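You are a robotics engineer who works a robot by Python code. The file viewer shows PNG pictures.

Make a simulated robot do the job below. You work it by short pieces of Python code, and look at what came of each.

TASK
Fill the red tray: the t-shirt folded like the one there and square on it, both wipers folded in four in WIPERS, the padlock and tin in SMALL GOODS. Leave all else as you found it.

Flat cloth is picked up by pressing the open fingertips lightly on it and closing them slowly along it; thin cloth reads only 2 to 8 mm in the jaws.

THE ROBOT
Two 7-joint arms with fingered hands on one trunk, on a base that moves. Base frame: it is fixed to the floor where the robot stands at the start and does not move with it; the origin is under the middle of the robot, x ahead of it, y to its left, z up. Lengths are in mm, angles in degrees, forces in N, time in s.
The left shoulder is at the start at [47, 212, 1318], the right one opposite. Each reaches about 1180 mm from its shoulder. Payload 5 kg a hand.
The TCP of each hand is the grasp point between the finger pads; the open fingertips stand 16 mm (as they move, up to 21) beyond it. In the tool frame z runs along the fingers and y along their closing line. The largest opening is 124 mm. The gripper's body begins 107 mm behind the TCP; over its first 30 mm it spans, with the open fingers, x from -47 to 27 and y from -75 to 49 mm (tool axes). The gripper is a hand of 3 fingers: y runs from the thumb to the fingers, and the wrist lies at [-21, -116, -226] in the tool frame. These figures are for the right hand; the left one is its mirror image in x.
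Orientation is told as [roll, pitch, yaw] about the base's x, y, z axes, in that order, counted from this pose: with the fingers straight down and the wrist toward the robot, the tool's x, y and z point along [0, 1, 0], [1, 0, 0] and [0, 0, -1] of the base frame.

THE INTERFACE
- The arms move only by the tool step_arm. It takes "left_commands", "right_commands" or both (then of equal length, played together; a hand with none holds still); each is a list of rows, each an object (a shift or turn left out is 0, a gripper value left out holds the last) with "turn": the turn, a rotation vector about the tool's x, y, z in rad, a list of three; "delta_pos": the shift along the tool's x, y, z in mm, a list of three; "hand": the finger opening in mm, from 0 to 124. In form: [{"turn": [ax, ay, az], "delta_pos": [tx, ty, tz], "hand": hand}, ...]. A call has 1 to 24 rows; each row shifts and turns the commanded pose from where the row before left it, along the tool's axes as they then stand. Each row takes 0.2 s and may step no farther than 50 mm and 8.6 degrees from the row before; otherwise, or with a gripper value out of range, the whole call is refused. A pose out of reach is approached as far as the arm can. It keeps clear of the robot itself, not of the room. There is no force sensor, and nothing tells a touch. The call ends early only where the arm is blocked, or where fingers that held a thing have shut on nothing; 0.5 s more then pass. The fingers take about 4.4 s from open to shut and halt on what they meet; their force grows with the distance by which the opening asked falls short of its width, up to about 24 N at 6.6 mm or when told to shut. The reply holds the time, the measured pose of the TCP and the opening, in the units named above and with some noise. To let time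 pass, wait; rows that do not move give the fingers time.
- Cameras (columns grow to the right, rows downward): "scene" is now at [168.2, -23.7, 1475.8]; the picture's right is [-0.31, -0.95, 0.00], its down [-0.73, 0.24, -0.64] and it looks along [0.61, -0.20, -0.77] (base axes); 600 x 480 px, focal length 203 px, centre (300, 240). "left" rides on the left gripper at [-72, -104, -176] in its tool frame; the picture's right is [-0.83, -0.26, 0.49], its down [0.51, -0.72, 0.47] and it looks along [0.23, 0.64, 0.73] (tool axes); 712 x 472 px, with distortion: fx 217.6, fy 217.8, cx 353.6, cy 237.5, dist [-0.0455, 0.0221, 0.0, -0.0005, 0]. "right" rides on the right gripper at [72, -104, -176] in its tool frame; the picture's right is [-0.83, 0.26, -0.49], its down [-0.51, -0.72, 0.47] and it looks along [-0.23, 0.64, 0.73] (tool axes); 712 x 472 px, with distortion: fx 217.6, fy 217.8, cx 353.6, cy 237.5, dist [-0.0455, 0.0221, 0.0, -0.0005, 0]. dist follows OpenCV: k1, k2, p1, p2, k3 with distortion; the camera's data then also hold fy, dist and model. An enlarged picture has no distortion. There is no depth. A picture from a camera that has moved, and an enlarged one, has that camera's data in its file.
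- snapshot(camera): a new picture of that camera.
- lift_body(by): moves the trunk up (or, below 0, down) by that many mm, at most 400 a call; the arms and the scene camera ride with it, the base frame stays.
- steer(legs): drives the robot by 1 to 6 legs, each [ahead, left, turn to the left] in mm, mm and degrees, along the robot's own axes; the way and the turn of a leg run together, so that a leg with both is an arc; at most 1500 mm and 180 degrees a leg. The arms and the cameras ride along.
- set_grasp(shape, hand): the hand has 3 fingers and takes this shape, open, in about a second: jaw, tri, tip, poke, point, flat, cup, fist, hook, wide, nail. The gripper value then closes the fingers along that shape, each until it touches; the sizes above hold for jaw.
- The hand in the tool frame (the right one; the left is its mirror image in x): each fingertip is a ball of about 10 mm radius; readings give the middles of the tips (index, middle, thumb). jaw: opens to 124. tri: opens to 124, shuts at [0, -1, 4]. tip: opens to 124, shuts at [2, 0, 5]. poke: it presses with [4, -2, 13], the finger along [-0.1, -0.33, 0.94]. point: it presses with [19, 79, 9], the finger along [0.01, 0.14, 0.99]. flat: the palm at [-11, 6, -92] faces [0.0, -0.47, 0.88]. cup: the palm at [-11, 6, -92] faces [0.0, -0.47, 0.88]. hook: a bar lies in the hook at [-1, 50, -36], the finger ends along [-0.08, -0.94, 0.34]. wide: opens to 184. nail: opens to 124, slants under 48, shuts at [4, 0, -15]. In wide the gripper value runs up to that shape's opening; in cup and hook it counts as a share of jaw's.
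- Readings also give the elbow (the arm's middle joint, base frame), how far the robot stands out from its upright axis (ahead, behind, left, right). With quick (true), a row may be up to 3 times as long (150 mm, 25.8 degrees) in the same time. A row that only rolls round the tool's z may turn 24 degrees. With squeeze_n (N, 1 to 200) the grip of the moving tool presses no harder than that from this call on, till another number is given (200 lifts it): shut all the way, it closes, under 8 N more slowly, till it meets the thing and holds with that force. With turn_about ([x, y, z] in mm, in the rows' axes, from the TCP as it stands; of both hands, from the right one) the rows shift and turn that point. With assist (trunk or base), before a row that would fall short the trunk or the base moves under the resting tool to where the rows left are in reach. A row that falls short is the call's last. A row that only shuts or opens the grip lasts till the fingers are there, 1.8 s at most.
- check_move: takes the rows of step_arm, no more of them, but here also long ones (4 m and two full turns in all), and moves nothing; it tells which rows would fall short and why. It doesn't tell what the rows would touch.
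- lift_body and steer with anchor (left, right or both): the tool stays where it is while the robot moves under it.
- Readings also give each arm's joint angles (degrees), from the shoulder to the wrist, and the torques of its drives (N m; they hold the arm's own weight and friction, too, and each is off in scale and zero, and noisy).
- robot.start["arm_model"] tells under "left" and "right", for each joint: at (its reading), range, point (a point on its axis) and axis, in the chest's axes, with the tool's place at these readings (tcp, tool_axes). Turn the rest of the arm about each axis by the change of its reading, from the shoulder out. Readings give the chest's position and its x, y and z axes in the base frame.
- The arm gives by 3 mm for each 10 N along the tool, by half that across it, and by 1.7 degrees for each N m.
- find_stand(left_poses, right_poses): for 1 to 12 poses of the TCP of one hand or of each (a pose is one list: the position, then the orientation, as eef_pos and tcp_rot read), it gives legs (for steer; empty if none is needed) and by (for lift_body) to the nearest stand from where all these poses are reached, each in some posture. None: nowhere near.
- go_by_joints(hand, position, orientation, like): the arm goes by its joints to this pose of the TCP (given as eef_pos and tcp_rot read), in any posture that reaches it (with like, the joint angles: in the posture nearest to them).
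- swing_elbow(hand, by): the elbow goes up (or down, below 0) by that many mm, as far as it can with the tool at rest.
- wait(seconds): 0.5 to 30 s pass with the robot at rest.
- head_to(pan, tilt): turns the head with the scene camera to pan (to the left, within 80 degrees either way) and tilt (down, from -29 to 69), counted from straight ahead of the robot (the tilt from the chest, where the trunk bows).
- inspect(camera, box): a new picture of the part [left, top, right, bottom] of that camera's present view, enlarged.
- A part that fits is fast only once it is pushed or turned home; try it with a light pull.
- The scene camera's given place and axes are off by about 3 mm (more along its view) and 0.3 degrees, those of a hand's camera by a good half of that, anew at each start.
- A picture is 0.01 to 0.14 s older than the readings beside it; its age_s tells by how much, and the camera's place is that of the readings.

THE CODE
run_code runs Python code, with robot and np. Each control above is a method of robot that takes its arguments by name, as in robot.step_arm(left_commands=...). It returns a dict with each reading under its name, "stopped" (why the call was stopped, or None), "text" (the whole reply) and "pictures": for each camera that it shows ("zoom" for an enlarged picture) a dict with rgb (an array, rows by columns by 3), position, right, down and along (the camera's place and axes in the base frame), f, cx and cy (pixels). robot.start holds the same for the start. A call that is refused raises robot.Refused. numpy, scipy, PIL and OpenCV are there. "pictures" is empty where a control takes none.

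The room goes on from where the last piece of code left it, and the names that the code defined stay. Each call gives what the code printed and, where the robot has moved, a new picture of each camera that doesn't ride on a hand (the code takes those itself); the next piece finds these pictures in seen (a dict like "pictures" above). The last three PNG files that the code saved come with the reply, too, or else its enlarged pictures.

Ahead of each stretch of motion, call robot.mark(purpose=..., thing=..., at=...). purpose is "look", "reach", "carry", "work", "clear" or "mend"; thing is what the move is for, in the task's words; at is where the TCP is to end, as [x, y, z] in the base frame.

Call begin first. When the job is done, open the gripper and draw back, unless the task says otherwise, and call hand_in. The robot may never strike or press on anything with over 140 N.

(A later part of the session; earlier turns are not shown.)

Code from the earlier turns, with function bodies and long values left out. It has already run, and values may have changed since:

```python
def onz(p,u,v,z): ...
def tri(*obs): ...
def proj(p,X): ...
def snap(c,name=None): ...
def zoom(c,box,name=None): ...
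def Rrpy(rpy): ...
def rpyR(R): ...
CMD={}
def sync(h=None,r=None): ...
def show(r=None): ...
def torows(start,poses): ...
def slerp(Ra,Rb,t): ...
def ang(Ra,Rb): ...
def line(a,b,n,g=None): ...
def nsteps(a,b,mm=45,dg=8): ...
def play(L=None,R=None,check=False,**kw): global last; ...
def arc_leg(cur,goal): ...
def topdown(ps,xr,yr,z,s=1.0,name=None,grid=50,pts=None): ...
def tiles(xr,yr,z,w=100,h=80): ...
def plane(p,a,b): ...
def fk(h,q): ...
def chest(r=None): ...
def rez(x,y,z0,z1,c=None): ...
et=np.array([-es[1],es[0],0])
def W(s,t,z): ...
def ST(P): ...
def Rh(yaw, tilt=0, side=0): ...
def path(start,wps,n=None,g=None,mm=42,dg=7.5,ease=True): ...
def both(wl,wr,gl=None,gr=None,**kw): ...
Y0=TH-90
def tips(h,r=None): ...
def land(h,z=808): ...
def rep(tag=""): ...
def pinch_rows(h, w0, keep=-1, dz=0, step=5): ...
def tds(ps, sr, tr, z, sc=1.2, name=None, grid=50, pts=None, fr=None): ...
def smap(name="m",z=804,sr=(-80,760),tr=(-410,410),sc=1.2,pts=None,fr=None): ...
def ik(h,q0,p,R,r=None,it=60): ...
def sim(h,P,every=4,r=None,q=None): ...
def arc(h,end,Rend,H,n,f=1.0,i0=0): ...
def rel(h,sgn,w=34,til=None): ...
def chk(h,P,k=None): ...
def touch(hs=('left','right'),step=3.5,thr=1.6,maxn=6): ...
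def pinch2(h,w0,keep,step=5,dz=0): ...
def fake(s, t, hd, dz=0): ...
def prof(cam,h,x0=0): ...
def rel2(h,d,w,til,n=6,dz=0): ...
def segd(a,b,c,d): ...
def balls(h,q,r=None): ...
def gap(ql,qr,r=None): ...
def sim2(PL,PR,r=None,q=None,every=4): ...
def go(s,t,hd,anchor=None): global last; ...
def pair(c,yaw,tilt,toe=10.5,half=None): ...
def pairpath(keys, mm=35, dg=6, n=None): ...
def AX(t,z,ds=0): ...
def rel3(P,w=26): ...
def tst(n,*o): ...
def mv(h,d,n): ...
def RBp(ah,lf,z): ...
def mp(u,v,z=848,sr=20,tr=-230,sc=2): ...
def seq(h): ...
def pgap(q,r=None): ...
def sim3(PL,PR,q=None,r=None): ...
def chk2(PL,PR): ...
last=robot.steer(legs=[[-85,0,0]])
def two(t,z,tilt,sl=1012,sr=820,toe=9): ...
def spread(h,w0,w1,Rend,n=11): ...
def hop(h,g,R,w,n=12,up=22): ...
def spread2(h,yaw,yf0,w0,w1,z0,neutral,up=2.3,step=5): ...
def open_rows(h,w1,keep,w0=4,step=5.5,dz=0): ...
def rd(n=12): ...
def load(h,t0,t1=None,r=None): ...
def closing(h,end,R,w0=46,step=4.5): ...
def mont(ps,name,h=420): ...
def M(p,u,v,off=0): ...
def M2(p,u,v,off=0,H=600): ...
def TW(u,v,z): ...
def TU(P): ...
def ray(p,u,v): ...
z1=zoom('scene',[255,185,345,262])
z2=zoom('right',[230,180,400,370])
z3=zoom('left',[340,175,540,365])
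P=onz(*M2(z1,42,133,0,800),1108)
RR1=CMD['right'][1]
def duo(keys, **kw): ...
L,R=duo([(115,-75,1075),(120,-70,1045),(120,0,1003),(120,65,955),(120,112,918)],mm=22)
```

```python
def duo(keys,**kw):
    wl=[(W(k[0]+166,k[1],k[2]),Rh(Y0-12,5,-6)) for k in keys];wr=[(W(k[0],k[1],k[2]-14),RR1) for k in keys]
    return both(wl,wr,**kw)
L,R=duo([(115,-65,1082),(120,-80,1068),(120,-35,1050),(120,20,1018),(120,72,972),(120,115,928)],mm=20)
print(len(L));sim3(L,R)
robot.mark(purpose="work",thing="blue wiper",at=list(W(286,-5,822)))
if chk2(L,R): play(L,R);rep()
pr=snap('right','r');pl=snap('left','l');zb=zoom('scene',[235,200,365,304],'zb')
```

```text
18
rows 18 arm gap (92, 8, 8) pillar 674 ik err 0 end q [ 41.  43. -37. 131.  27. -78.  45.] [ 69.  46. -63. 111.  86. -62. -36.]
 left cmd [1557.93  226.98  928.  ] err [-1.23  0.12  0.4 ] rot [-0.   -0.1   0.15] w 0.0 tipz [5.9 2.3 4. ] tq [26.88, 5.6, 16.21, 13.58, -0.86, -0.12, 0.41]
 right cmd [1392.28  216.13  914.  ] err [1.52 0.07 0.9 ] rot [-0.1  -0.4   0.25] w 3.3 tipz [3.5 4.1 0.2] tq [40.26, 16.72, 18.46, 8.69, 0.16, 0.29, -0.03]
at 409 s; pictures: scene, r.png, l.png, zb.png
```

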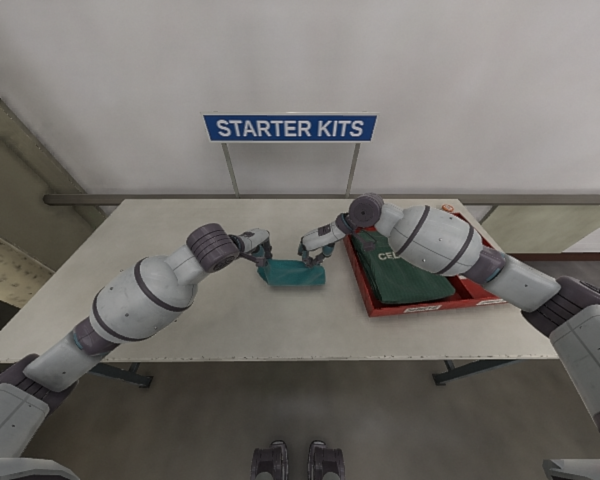

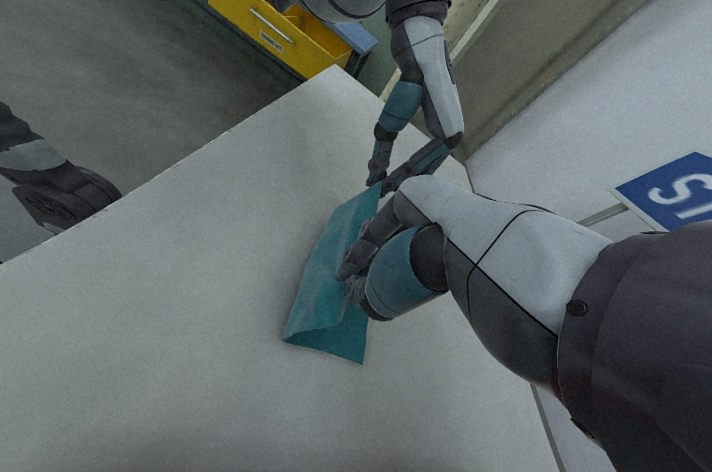

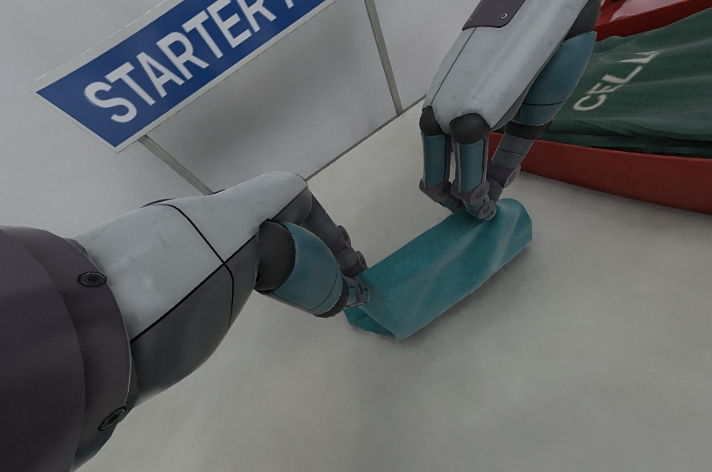

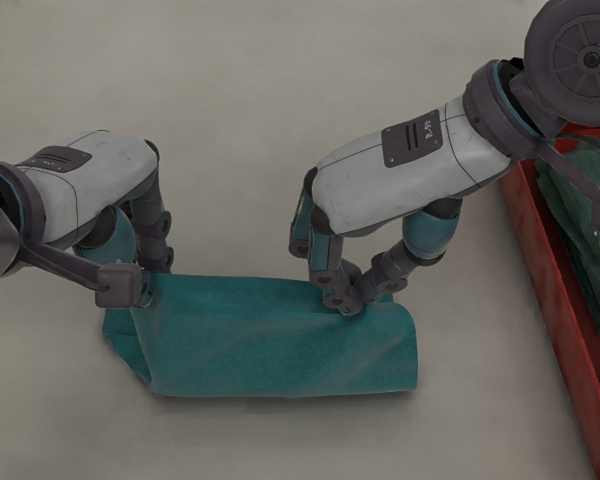

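```python
z1=zoom('scene',[250,250,290,295]);z2=zoom('right',[270,270,400,380]);z3=zoom('left',[325,265,435,355])
mont([z1],'m1',700);mont([z2],'m2',600);mont([z3],'m3',600)
print("botR",ST(onz(pr,363,364,801)),"bendR",ST(onz(pr,285,340,806)))
print("scene left pts",[ST(onz(zb,u,v,802)) for u,v in [(105,313),(104,336),(150,388),(417,385)]])
```

```text
botR [89.01 22.88] bendR [ 79.56 134.94]
scene left pts [array([340.8 ,  65.05]), array([338.44,  88.38]), array([294.22, 138.03]), array([ 77.07, 135.67])]
at 409 s; pictures: m1.png, m2.png, m3.png
```

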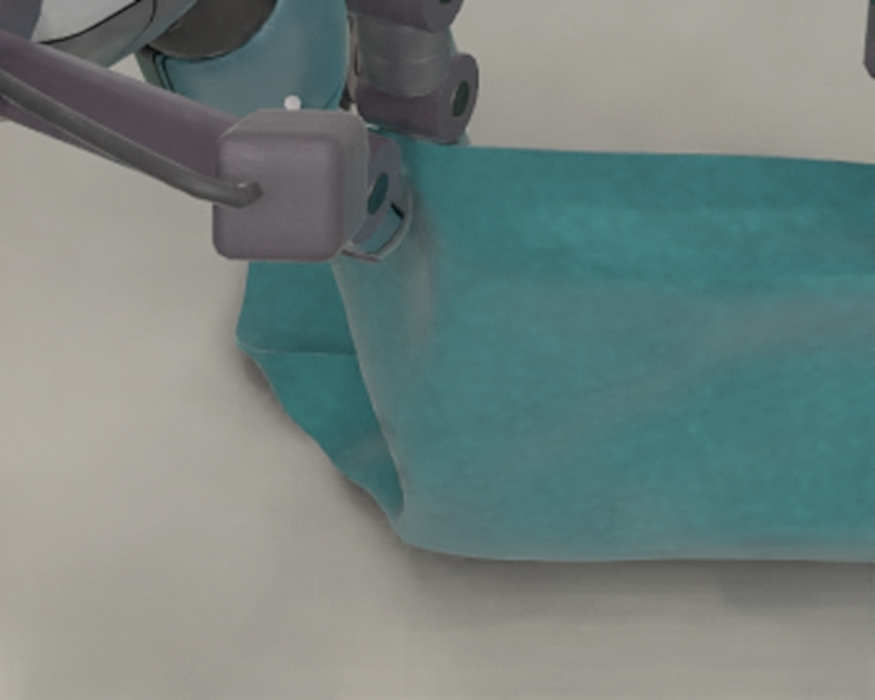

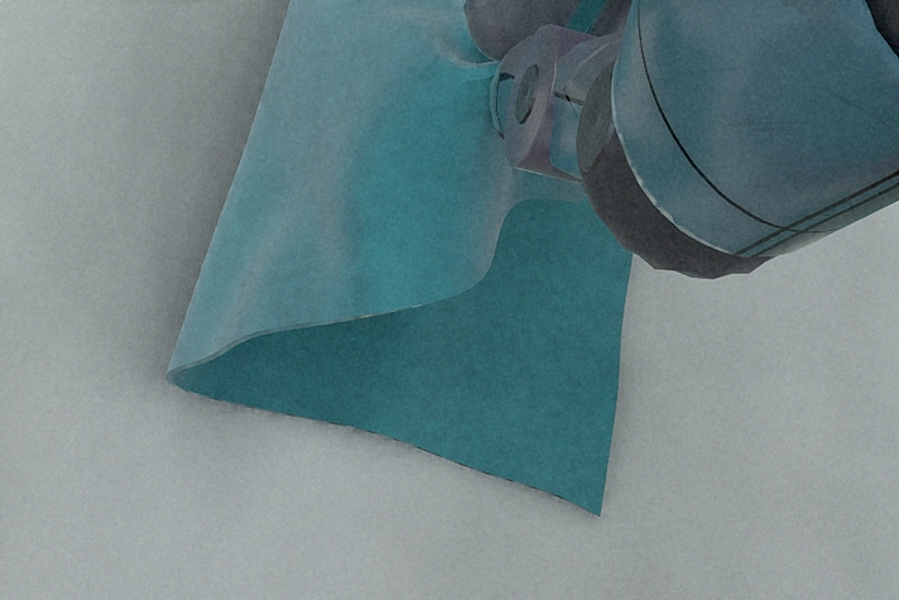

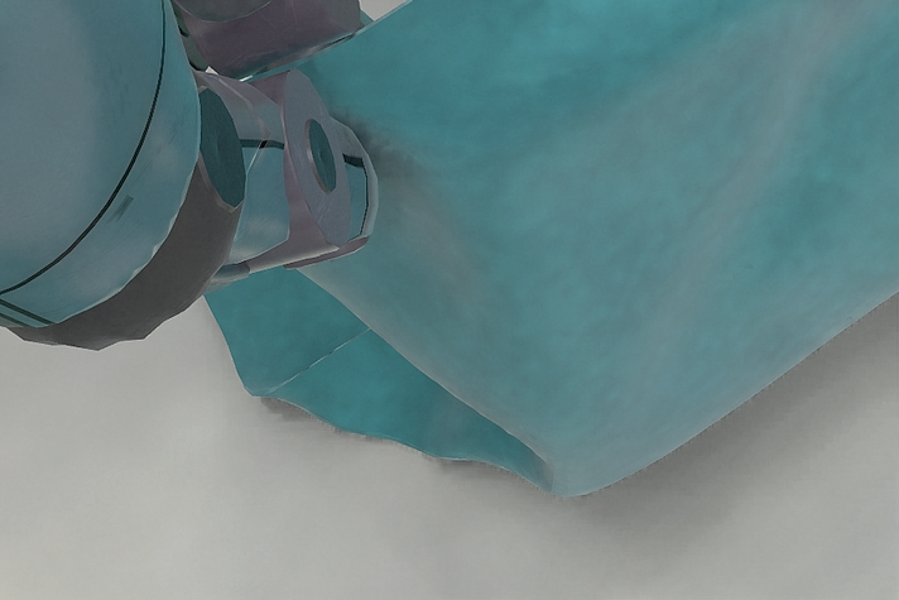

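```python
wl=[(W(296,165,912),Rh(Y0-6,8,-4)),(W(306,215,882),Rh(Y0+0,10,-2)),(W(312,250,852),Rh(Y0+2,12,0))]
wr=[(W(129,162,902),RR1),(W(139,207,878),RR1),(W(145,238,855),RR1)]
L,R=both(wl,wr,mm=20)
print(len(L));sim3(L,R)
if chk2(L,R): play(L,R);rep()
pr=snap('right','r');pl=snap('left','l');zb=zoom('scene',[215,225,365,345],'zb')
```

```text
9
rows 9 arm gap (85, 8, 8) pillar 692 ik err 0 end q [ 19.  45. -44. 143. -12. -82.  63.] [ 60.  49. -67. 124.  72. -56. -25.]
 left cmd [1575.05  363.39  852.  ] err [-1.05  0.41 -0.1 ] rot [-0.2   0.2   0.25] w 0.0 tipz [5.9 2.3 4. ] tq [12.55, 6.68, 10.64, 18.81, -1.23, -0.3, 0.55]
 right cmd [1409.19  340.5   855.  ] err [ 1.11 -0.    0.1 ] rot [ 0.   -0.3   0.25] w 3.3 tipz [3.5 3.8 0.2] tq [31.94, 16.94, 16.36, 13.36, 0.26, 0.81, -0.05]
at 411 s; pictures: scene, r.png, l.png, zb.png
```

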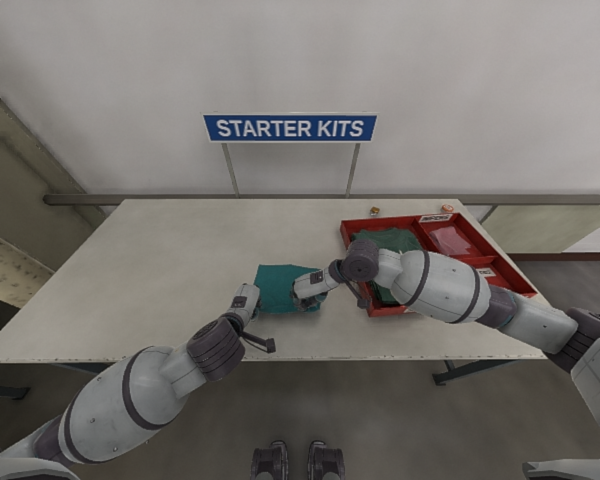

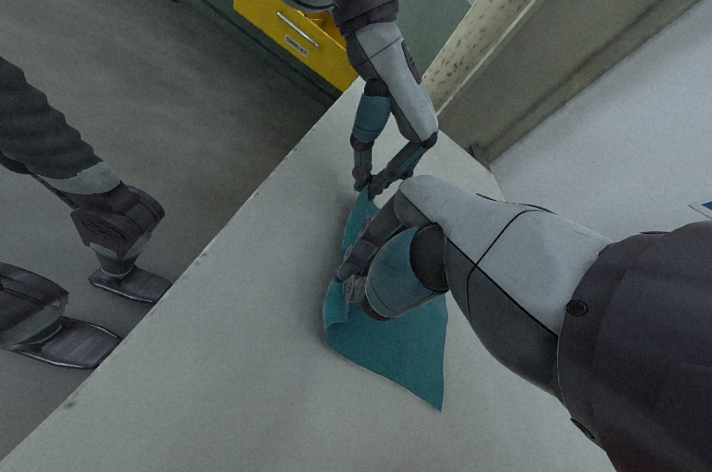

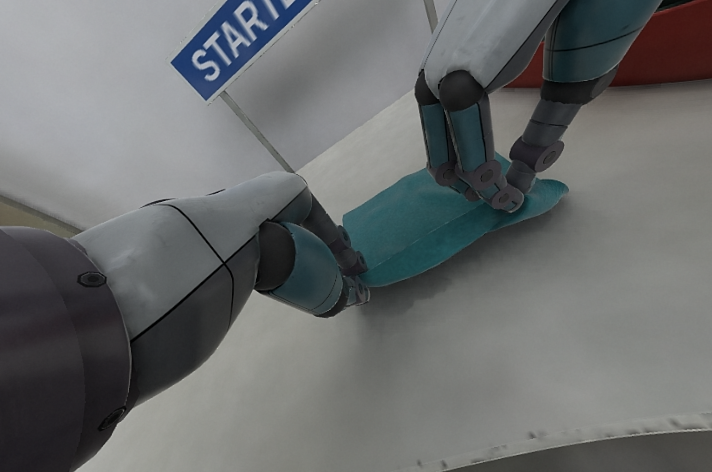

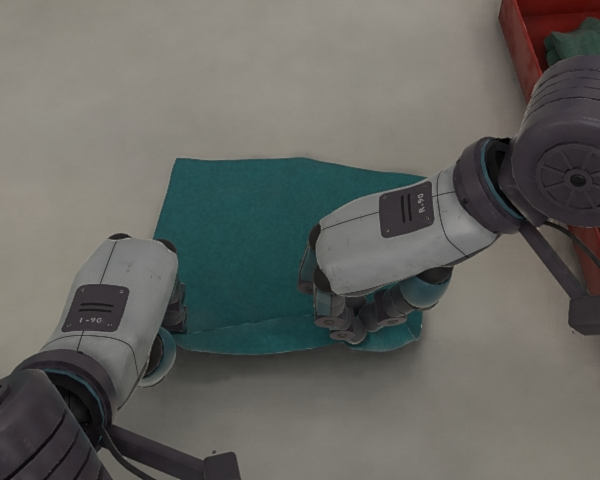

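```python
print("farL scene",ST(onz(zb,176,158,802)),"left cam",ST(onz(pl,343,215,801)))
print("farR right cam",ST(onz(pr,441,411,801)),"mid",ST(onz(zb,300,157,802)),ST(onz(zb,425,176,802)), "left edge",ST(onz(zb,154,238,802)))
print("right edge",ST(onz(pr,400,382,801)),ST(onz(pr,350,360,801)))
z1=zoom('scene',[245,290,335,325]);z2=zoom('right',[300,250,400,370]);z3=zoom('left',[335,150,585,300])
mont([z1],'m1',800);mont([z2],'m2',600);mont([z3],'m3',700)
for h in ('left','right'): print(h,[ (np.round(ST(p)),round(p[2])) for p in tips(h)])
```

```text
farL scene [337.89  48.97] left cam [334.84  44.56]
farR right cam [81.83 70.07] mid [212.66  47.96] [87.89 71.05] left edge [346.38 139.68]
right edge [ 93.79 131.11] [ 95.26 197.68]
left [(array([302., 243.]), 847), (array([328., 249.]), 850), (array([311., 258.]), 846)]
right [(array([157., 246.]), 852), (array([156., 222.]), 852), (array([144., 237.]), 855)]
at 411 s; pictures: m1.png, m2.png, m3.png
```

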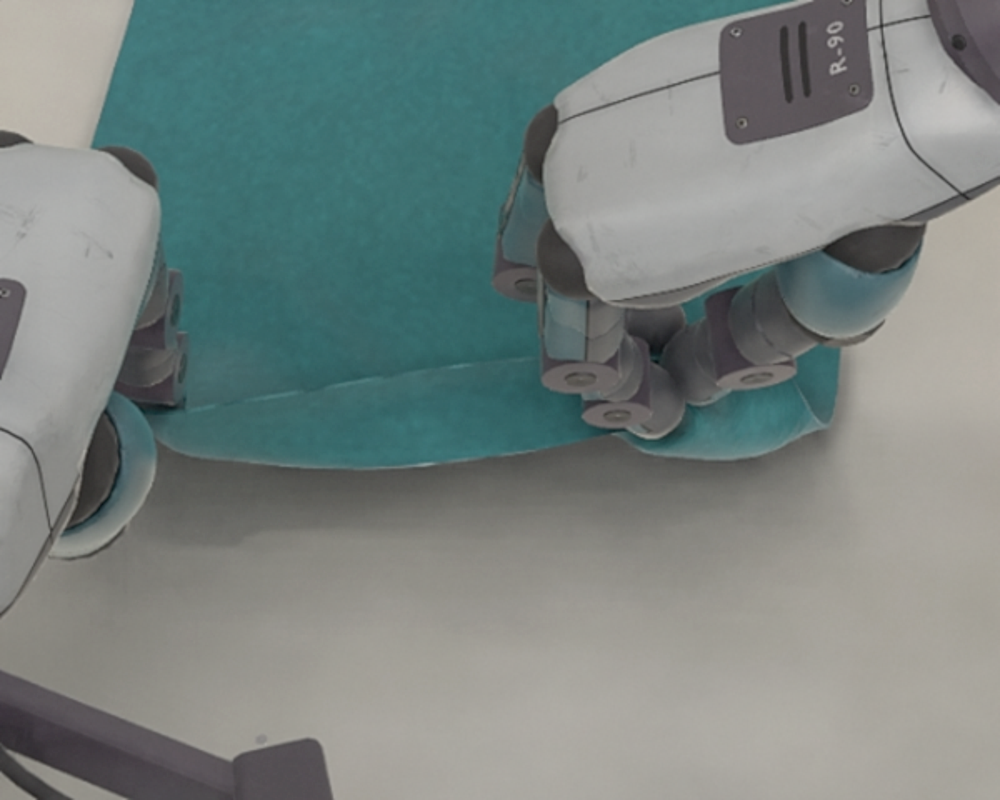

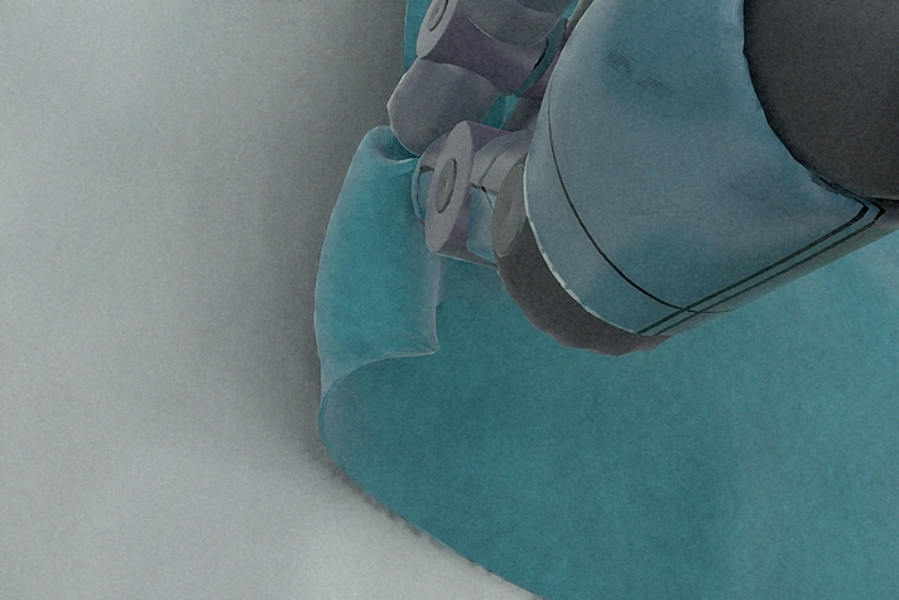

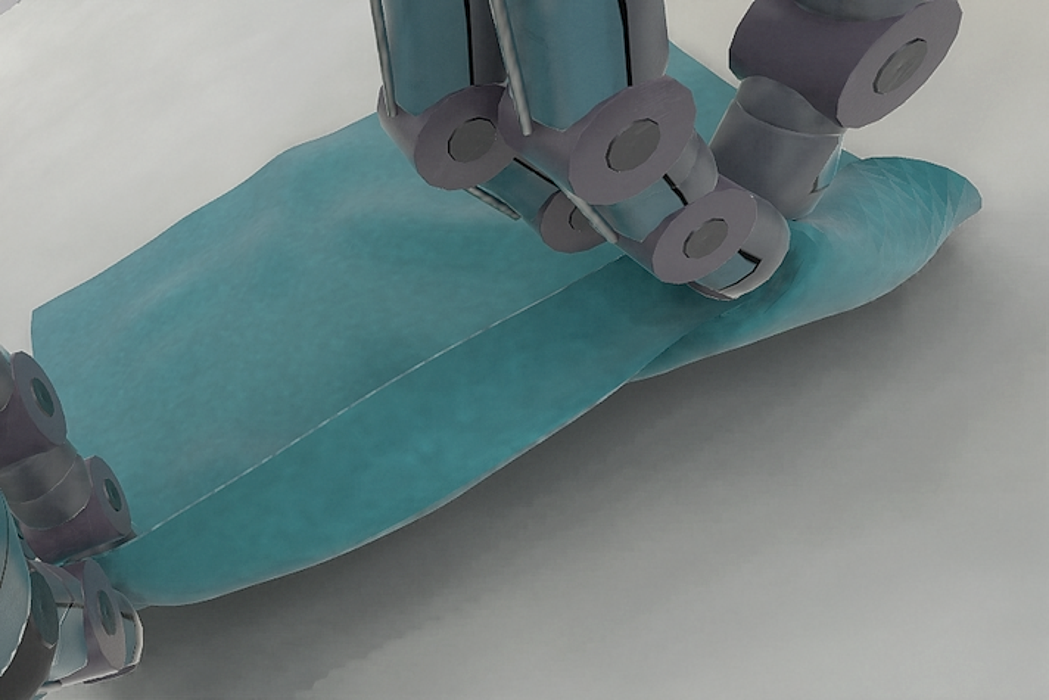

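```python
K=[(320,228,888,8,-4),(320,182,908,3,-7),(316,137,897,-2,-6),(312,102,868,-6,-2),(310,86,842,-8,3)]
wl=[(W(s,t,z),Rh(Y0-7,tl,0)) for s,t,z,tl,dz in K]
wr=[(W(s-165.5,t+(4 if i==0 else 11),z+dz),Rh(Y0+85,2)) for i,(s,t,z,tl,dz) in enumerate(K)]
L,R=both(wl,wr,mm=20)
print(len(L));sim3(L,R)
robot.mark(purpose="work",thing="blue wiper",at=list(W(310,78,822)))
if chk2(L,R): play(L,R);rep()
pr=snap('right','r');pl=snap('left','l');zb=zoom('scene',[235,225,345,313],'zb')
```

```text
12
rows 12 arm gap (80, 8, 8) pillar 693 ik err 10 end q [ 44.  38. -41. 118.  27. -86.  42.] [ 66.  41. -65. 105.  80. -59. -35.]
 left cmd [1583.77  199.61  842.  ] err [-0.37  0.09  0.6 ] rot [ 0.   -0.1   0.15] w 0.0 tipz [5.9 2.3 4. ] tq [30.96, 3.57, 15.33, 14.71, -0.46, 0.07, 0.53]
 right cmd [1417.91  199.77  845.  ] err [ 0.59 -0.17  0.6 ] rot [-0.1  -0.3  -0.15] w 3.3 tipz [3.5 3.8 0.2] tq [40.51, 12.25, 18.28, 12.53, 0.6, 0.93, 0.02]
at 414 s; pictures: scene, r.png, l.png, zb.png
```

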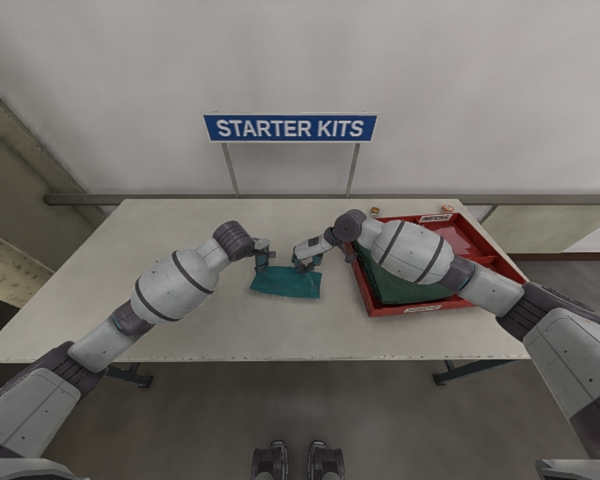

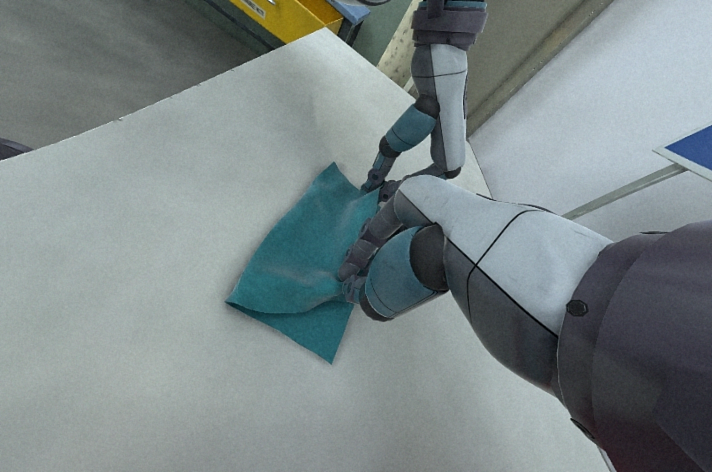

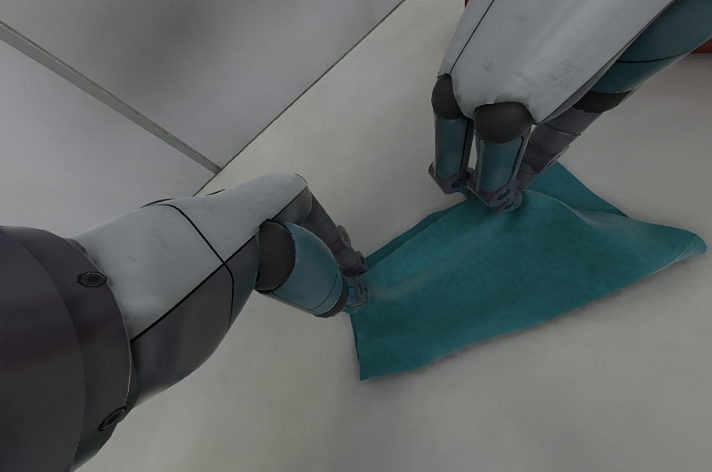

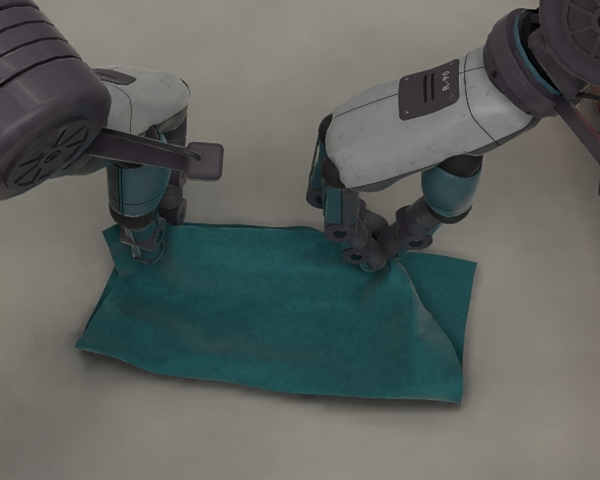

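```python
z1=zoom('scene',[295,252,330,302]);z2=zoom('right',[215,250,385,375]);z3=zoom('left',[470,150,640,260])
mont([z1],'m1',700);mont([z2],'m2',700);mont([z3],'m3',600)
print("farR",ST(onz(pr,332,365,801)),ST(onz(zb,476,262,802)),"foldR",ST(onz(zb,461,404,804)),"foldL",ST(onz(zb,76,347,804)))
```

```text
farR [80.38 82.15] [85.06 90.  ] foldR [103.21 199.42] foldL [360.12 158.01]
at 414 s; pictures: m1.png, m2.png, m3.png
```

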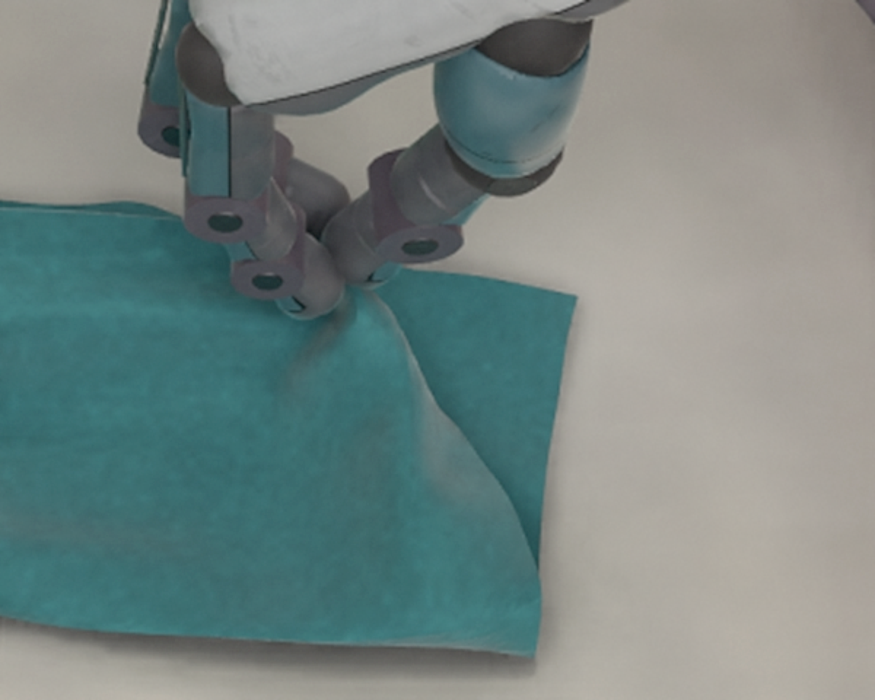

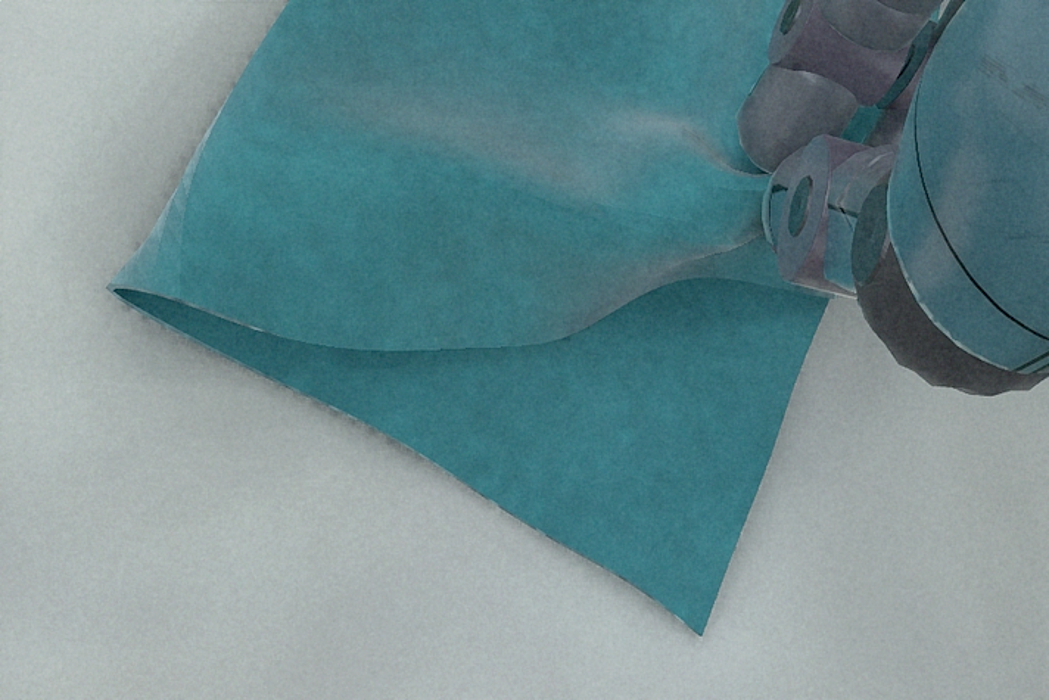

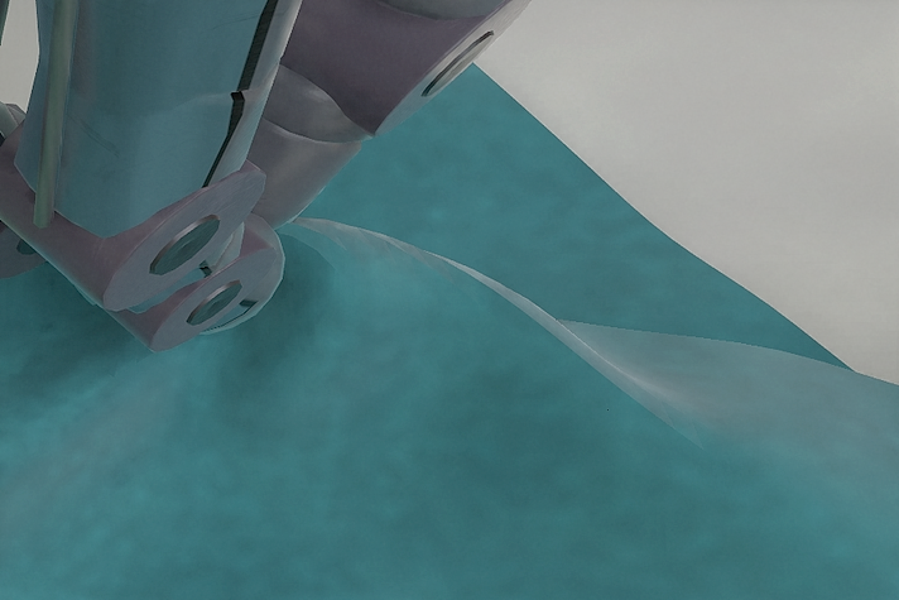

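```python
wl=[(W(297,85,846),Rh(Y0-9,-8)),(W(296,82,842),Rh(Y0-9,-8)),(W(304,78,832),Rh(Y0-9,-8)),(W(313,74,824),Rh(Y0-9,-8))]
wr=[(W(131,100,856),Rh(Y0+83,-14)),(W(129,99,848),Rh(Y0+82,-22)),(W(138,97,836),Rh(Y0+82,-20)),(W(148,95,827),Rh(Y0+82,-12))]
L,R=both(wl,wr,mm=10,dg=6)
print(len(L));sim3(L,R)
if chk2(L,R): play(L,R);rep()
z1=zoom('scene',[240,235,340,305]);z2=zoom('right',[215,220,405,390]);z3=zoom('left',[330,130,712,400])
mont([z1],'m1',700);mont([z2],'m2',600);mont([z3],'m3',600)
```

```text
9
rows 9 arm gap (49, 8, 8) pillar 705 ik err 0 end q [ 45.  38. -42. 114.  28. -82.  39.] [ 71.  36. -71. 103.  69. -68. -23.]
 left cmd [1587.55  187.83  824.  ] err [-1.75 -0.03  0.3 ] rot [ 0.   -0.1  -0.05] w 0.0 tipz [5.9 2.3 4. ] tq [31.43, 3.99, 16.34, 15.21, -0.7, -0.03, 0.42]
 right cmd [1421.53  198.01  827.  ] err [ 0.17 -0.51  1.2 ] rot [-0.1  -0.   -0.05] w 3.3 tipz [ 3.5  3.8 -0.1] tq [43.7, 8.51, 18.37, 11.94, 0.2, 0.23, -0.12]
at 417 s; pictures: scene, m1.png, m2.png, m3.png
```

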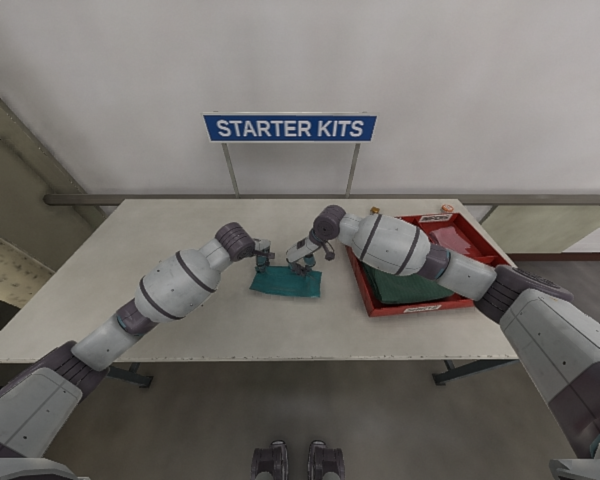

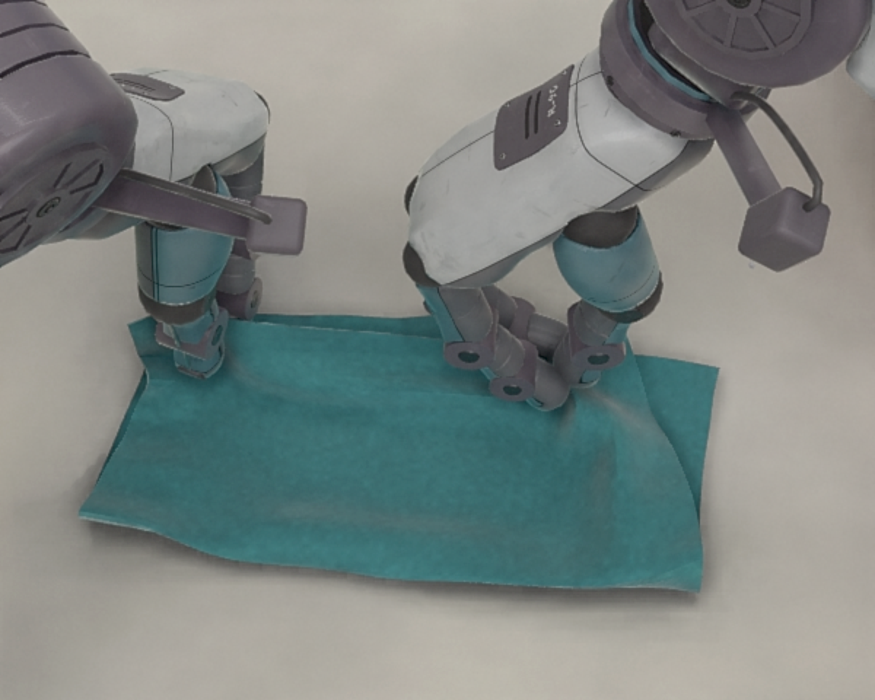

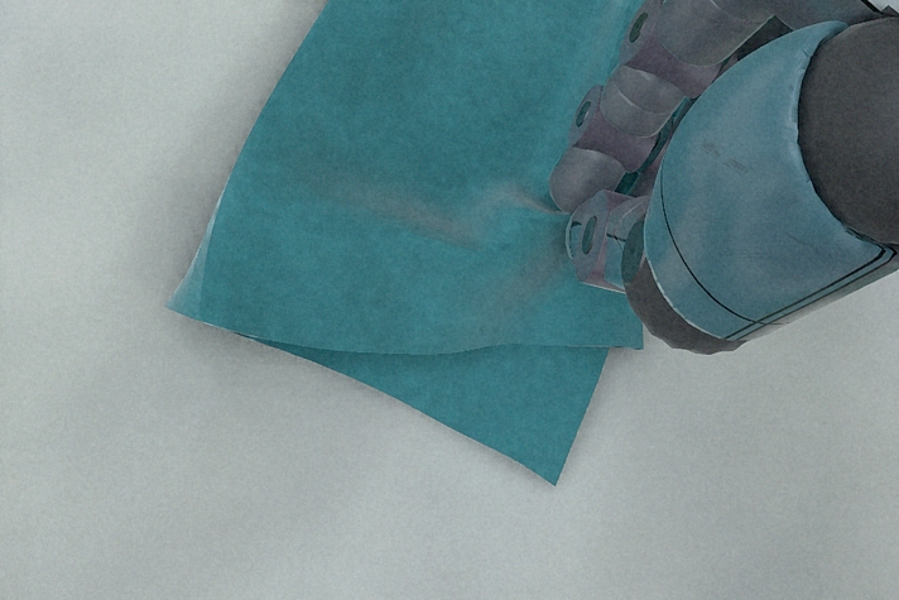

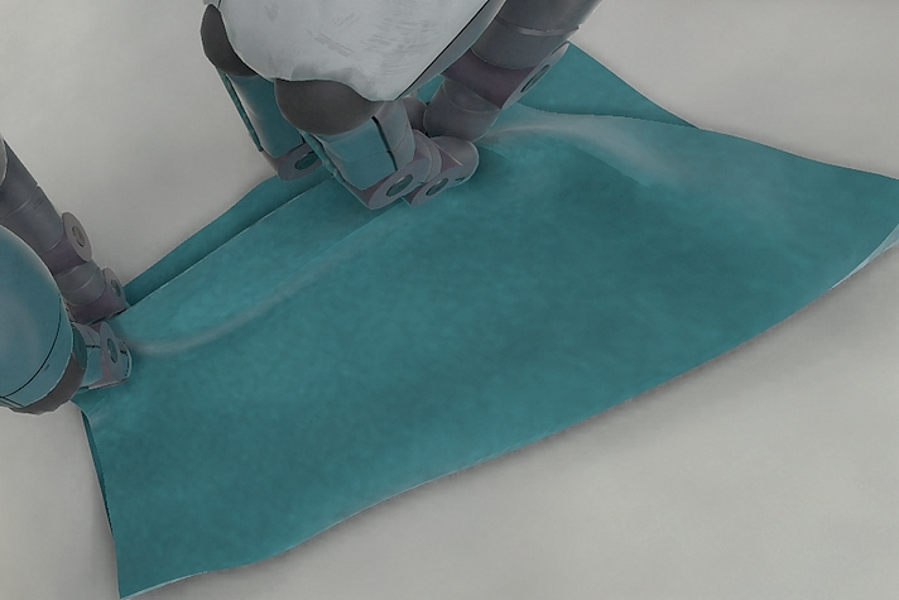

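```python
sv=dict(CMD)
L=[(W(312,69,822),Rh(Y0-9,-5),None)];R=[(W(147,91,825),Rh(Y0+82,-6),None)]
CMD['left']=L[-1][:2];CMD['right']=(R[-1][0],Rh(Y0+82,-1))
L+=open_rows('left',34,-1,0,dz=0);R+=open_rows('right',45,+1,3,dz=-0.5)
CMD.update(sv)
L+=path(L[-1][:2],[(L[-1][0]+[0,0,25]-et*4,L[-1][1]),(W(400,90,900),Rh(Y0-15,0)),(W(440,150,915),Rh(Y0-15,0))],n=9,mm=26,g=34.)
R+=path(R[-1][:2],[(R[-1][0]+[0,0,22],R[-1][1]),(W(175,115,868),Rh(Y0+81,0.8)),(W(220,130,862),Rh(Y0+81,0.8))],n=7,mm=22,g=46.)
robot.mark(purpose="clear",thing="blue wiper",at=list(R[-1][0]))
sim3(L,R)
play(L,R);rep()
pr=snap('right');pl=snap('left','l');zb=zoom('scene',[235,225,345,313],'zb')
tds([pr],(50,400),(10,240),804,2.4,"m2",pts=land('right',804))
```

```text
Traceback (most recent call last):
  File "code174", line 6, in <module>
    L+=path(L[-1][:2],[(L[-1][0]+[0,0,25]-et*4,L[-1][1]),(W(400,90,900),Rh(Y0-15,0)),(W(440,150,915),Rh(Y0-15,0))],n=9,mm=26,g=34.)
       ~~~~^^^^^^^^^^^^^^^^^^^^^^^^^^^^^^^^^^^^^^^^^^^^^^^^^^^^^^^^^^^^^^^^^^^^^^^^^^^^^^^^^^^^^^^^^^^^^^^^^^^^^^^^^^^^^^^^^^^^^^^^
  File "code15", line 25, in path
    assert n>=need,(n,need)
           ^^^^^^^
AssertionError: (9, 10)
at 417 s; pictures: none, as the robot has not moved
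```

```python
L+=path(L[-1][:2],[(L[-1][0]+[0,0,25]-et*4,L[-1][1]),(W(400,90,900),Rh(Y0-15,0)),(W(440,150,915),Rh(Y0-15,0))],n=11,mm=26,g=34.)
R+=path(R[-1][:2],[(R[-1][0]+[0,0,22],R[-1][1]),(W(175,115,868),Rh(Y0+81,0.8)),(W(220,130,862),Rh(Y0+81,0.8))],n=8,mm=22,g=46.)
robot.mark(purpose="clear",thing="blue wiper",at=list(R[-1][0]))
print(len(L),len(R));sim3(L,R)
play(L,R);rep()
pr=snap('right');pl=snap('left','l');zb=zoom('scene',[235,225,345,313],'zb')
tds([pr],(50,400),(10,240),804,2.4,"m2",pts=land('right',804))
```

```text
18 17
rows 18 arm gap (68, 8, 8) pillar 655 ik err 0 end q [ 31.  63. -27. 132.  40. -67.  37.] [ 67.  35. -68. 110.  68. -60. -18.]
 left cmd [1709.31  271.97  915.  ] err [-0.71  0.63 -0.2 ] rot [-0.1   0.    0.15] w 34.4 tipz [4.9 4.5 3.5] tq [21.86, 11.84, 17.17, 11.85, -0.21, 0.61, 0.56]
 right cmd [1491.09  237.64  862.  ] err [0.61 0.16 0.3 ] rot [0.1  0.2  0.05] w 44.4 tipz [5.  4.7 3.9] tq [40.82, 6.17, 17.99, 13.38, 0.64, 1.47, 0.13]
at 421 s; pictures: scene, l.png, zb.png, m2.png
```

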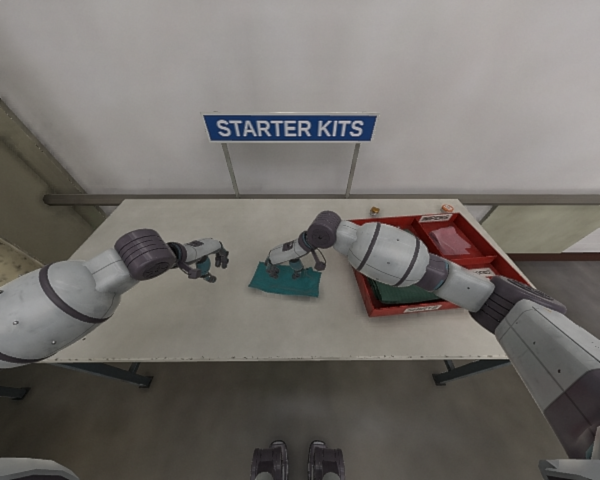

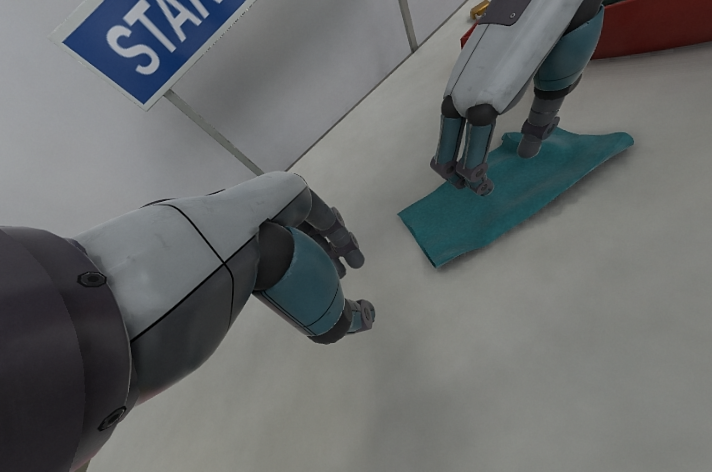

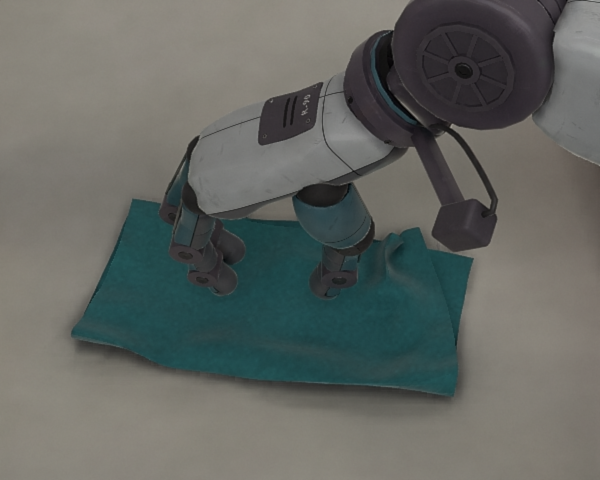

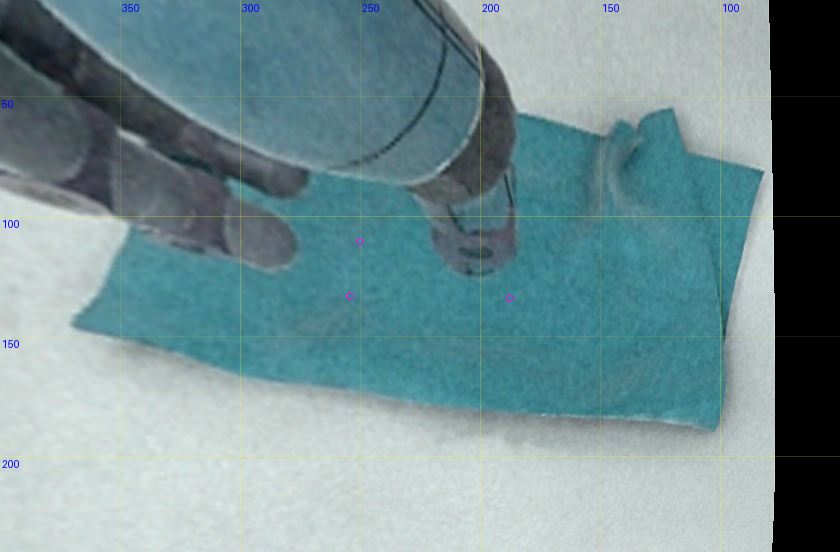

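```python
z1=zoom('scene',[292,258,332,300]);z2=zoom('right',[215,330,415,472]);z3=zoom('left',[385,180,505,280])
mont([z1],'m1',700);mont([z2],'m2',600);mont([z3],'m3',600)
```

```text
at 421 s; pictures: m1.png, m2.png, m3.png
```

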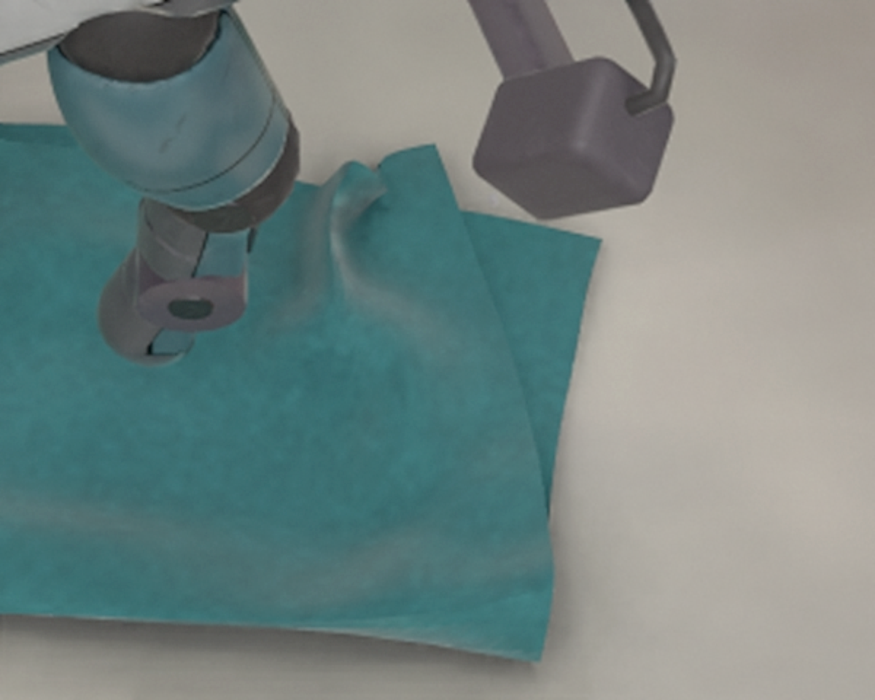

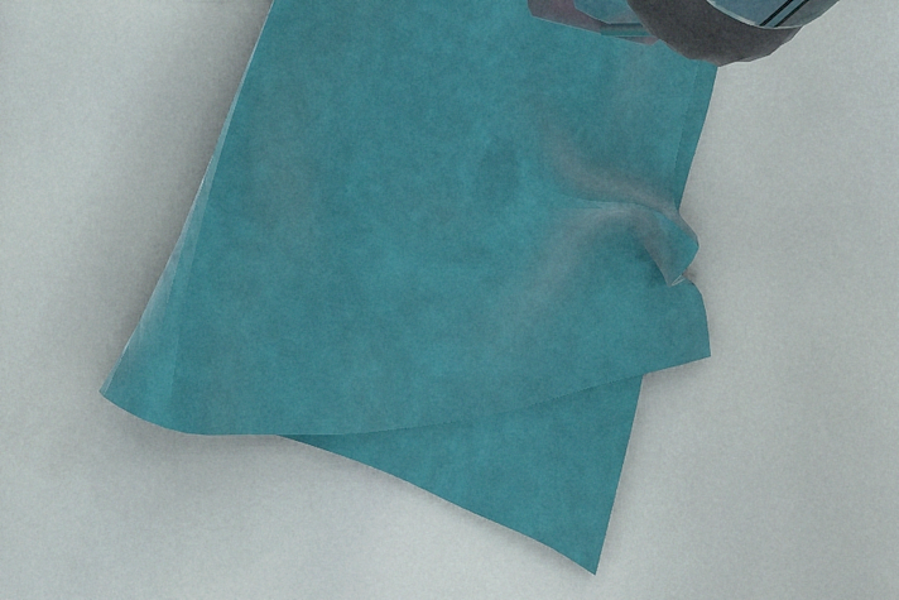

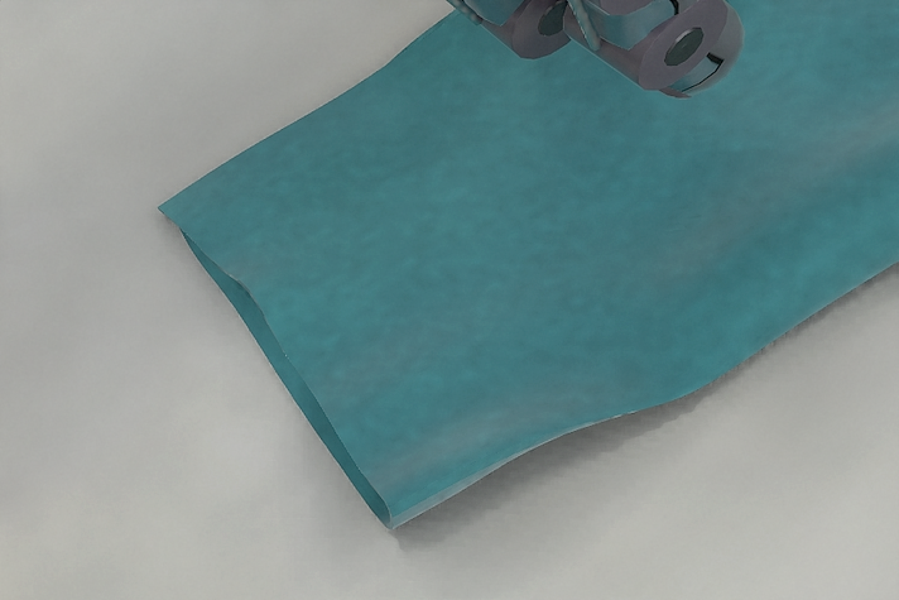

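```python
Rs=Rh(Y0+80,1.0);g=W(155,79,817.6)
robot.mark(purpose="work",thing="blue wiper",at=list(g))
R=path(CMD['right'],[(g+[0,0,32],Rs),(g+[0,0,9],Rs)],mm=20,g=46.)
play(None,R);t0=last['right_joint torques']
play(None,line(CMD['right'],(g,Rs),2));rep();load('right',t0)
z2=zoom('right',[215,200,425,400],'z2')
```

```text
left cmd [1709.31  271.97  915.  ] err [-0.71  0.43  0.1 ] rot [-0.1   0.    0.15] w 34.4 tipz [4.9 4.5 3.5] tq [20.72, 11.98, 16.79, 12.1, -0.29, 0.69, 0.59]
 right cmd [1429.56  182.5   817.6 ] err [ 0.64 -0.4   1.8 ] rot [ 0.2  -0.2   0.05] w 44.4 tipz [5.  4.7 3.9] tq [41.29, 8.99, 16.61, 12.36, 0.49, 0.84, 0.01]
right Fup 3.6 Mx 0.18 My -0.06 Fy 0.3  y0 -49 x0 -16 res [ 0.81 -0.14 -0.12 -0.51  0.    0.    0.  ]
at 423 s; pictures: scene, z2.png
```

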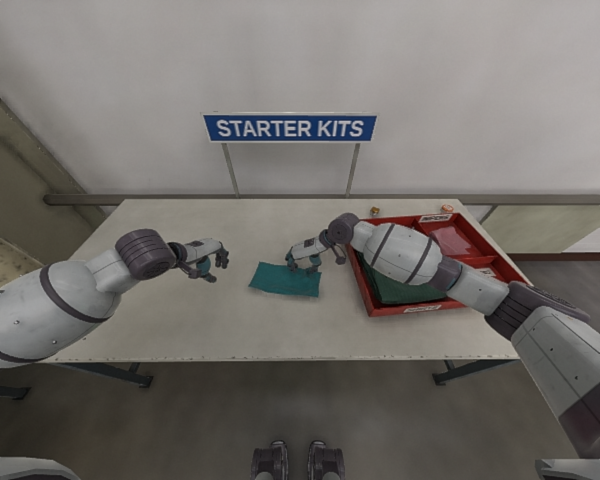

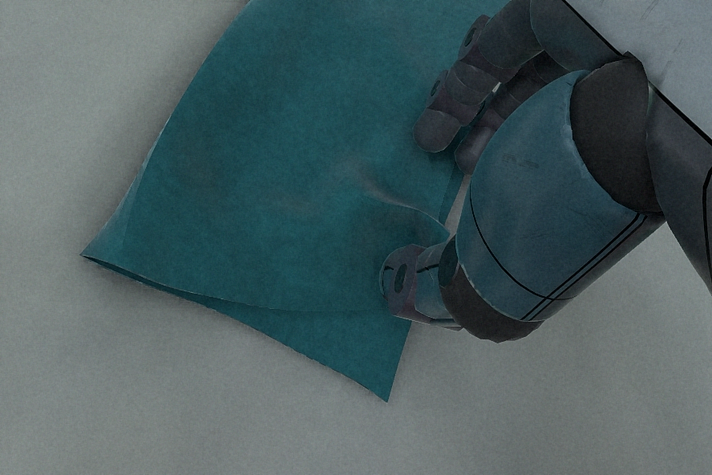

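```python
Rs=Rh(Y0+80,0.0);g=W(155,79,817.0);y=Rs[:,1].copy();y[2]=0;y/=np.linalg.norm(y)
ws=[46,51,56,61,66,71,76,76]
R=[(g-y*(max(w,46)-46)/2,Rs,float(ws[max(i-1,0)] if i<7 else 76)) for i,w in enumerate(ws)]
play(None,R);rep();load('right',t0)
z2=zoom('right',[215,200,425,420],'z2')
```

```text
left cmd [1709.31  271.97  915.  ] err [-0.71  0.53  0.2 ] rot [-0.1   0.    0.15] w 34.4 tipz [4.9 4.5 3.5] tq [21.5, 10.67, 17.35, 11.66, -0.34, 0.61, 0.62]
 right cmd [1414.65  184.13  817.  ] err [ 0.55 -0.23  0.6 ] rot [-0.1  -0.2   0.05] w 71.4 tipz [4.9 4.2 4. ] tq [40.63, 9.71, 17.59, 11.42, 0.62, 0.83, 0.14]
right Fup 3.3 Mx 0.50 My -0.22 Fy 1.8  y0 -152 x0 -67 res [ 0.18 -0.14  0.66 -1.27 -0.05  0.03  0.05]
at 426 s; pictures: scene, z2.png
```

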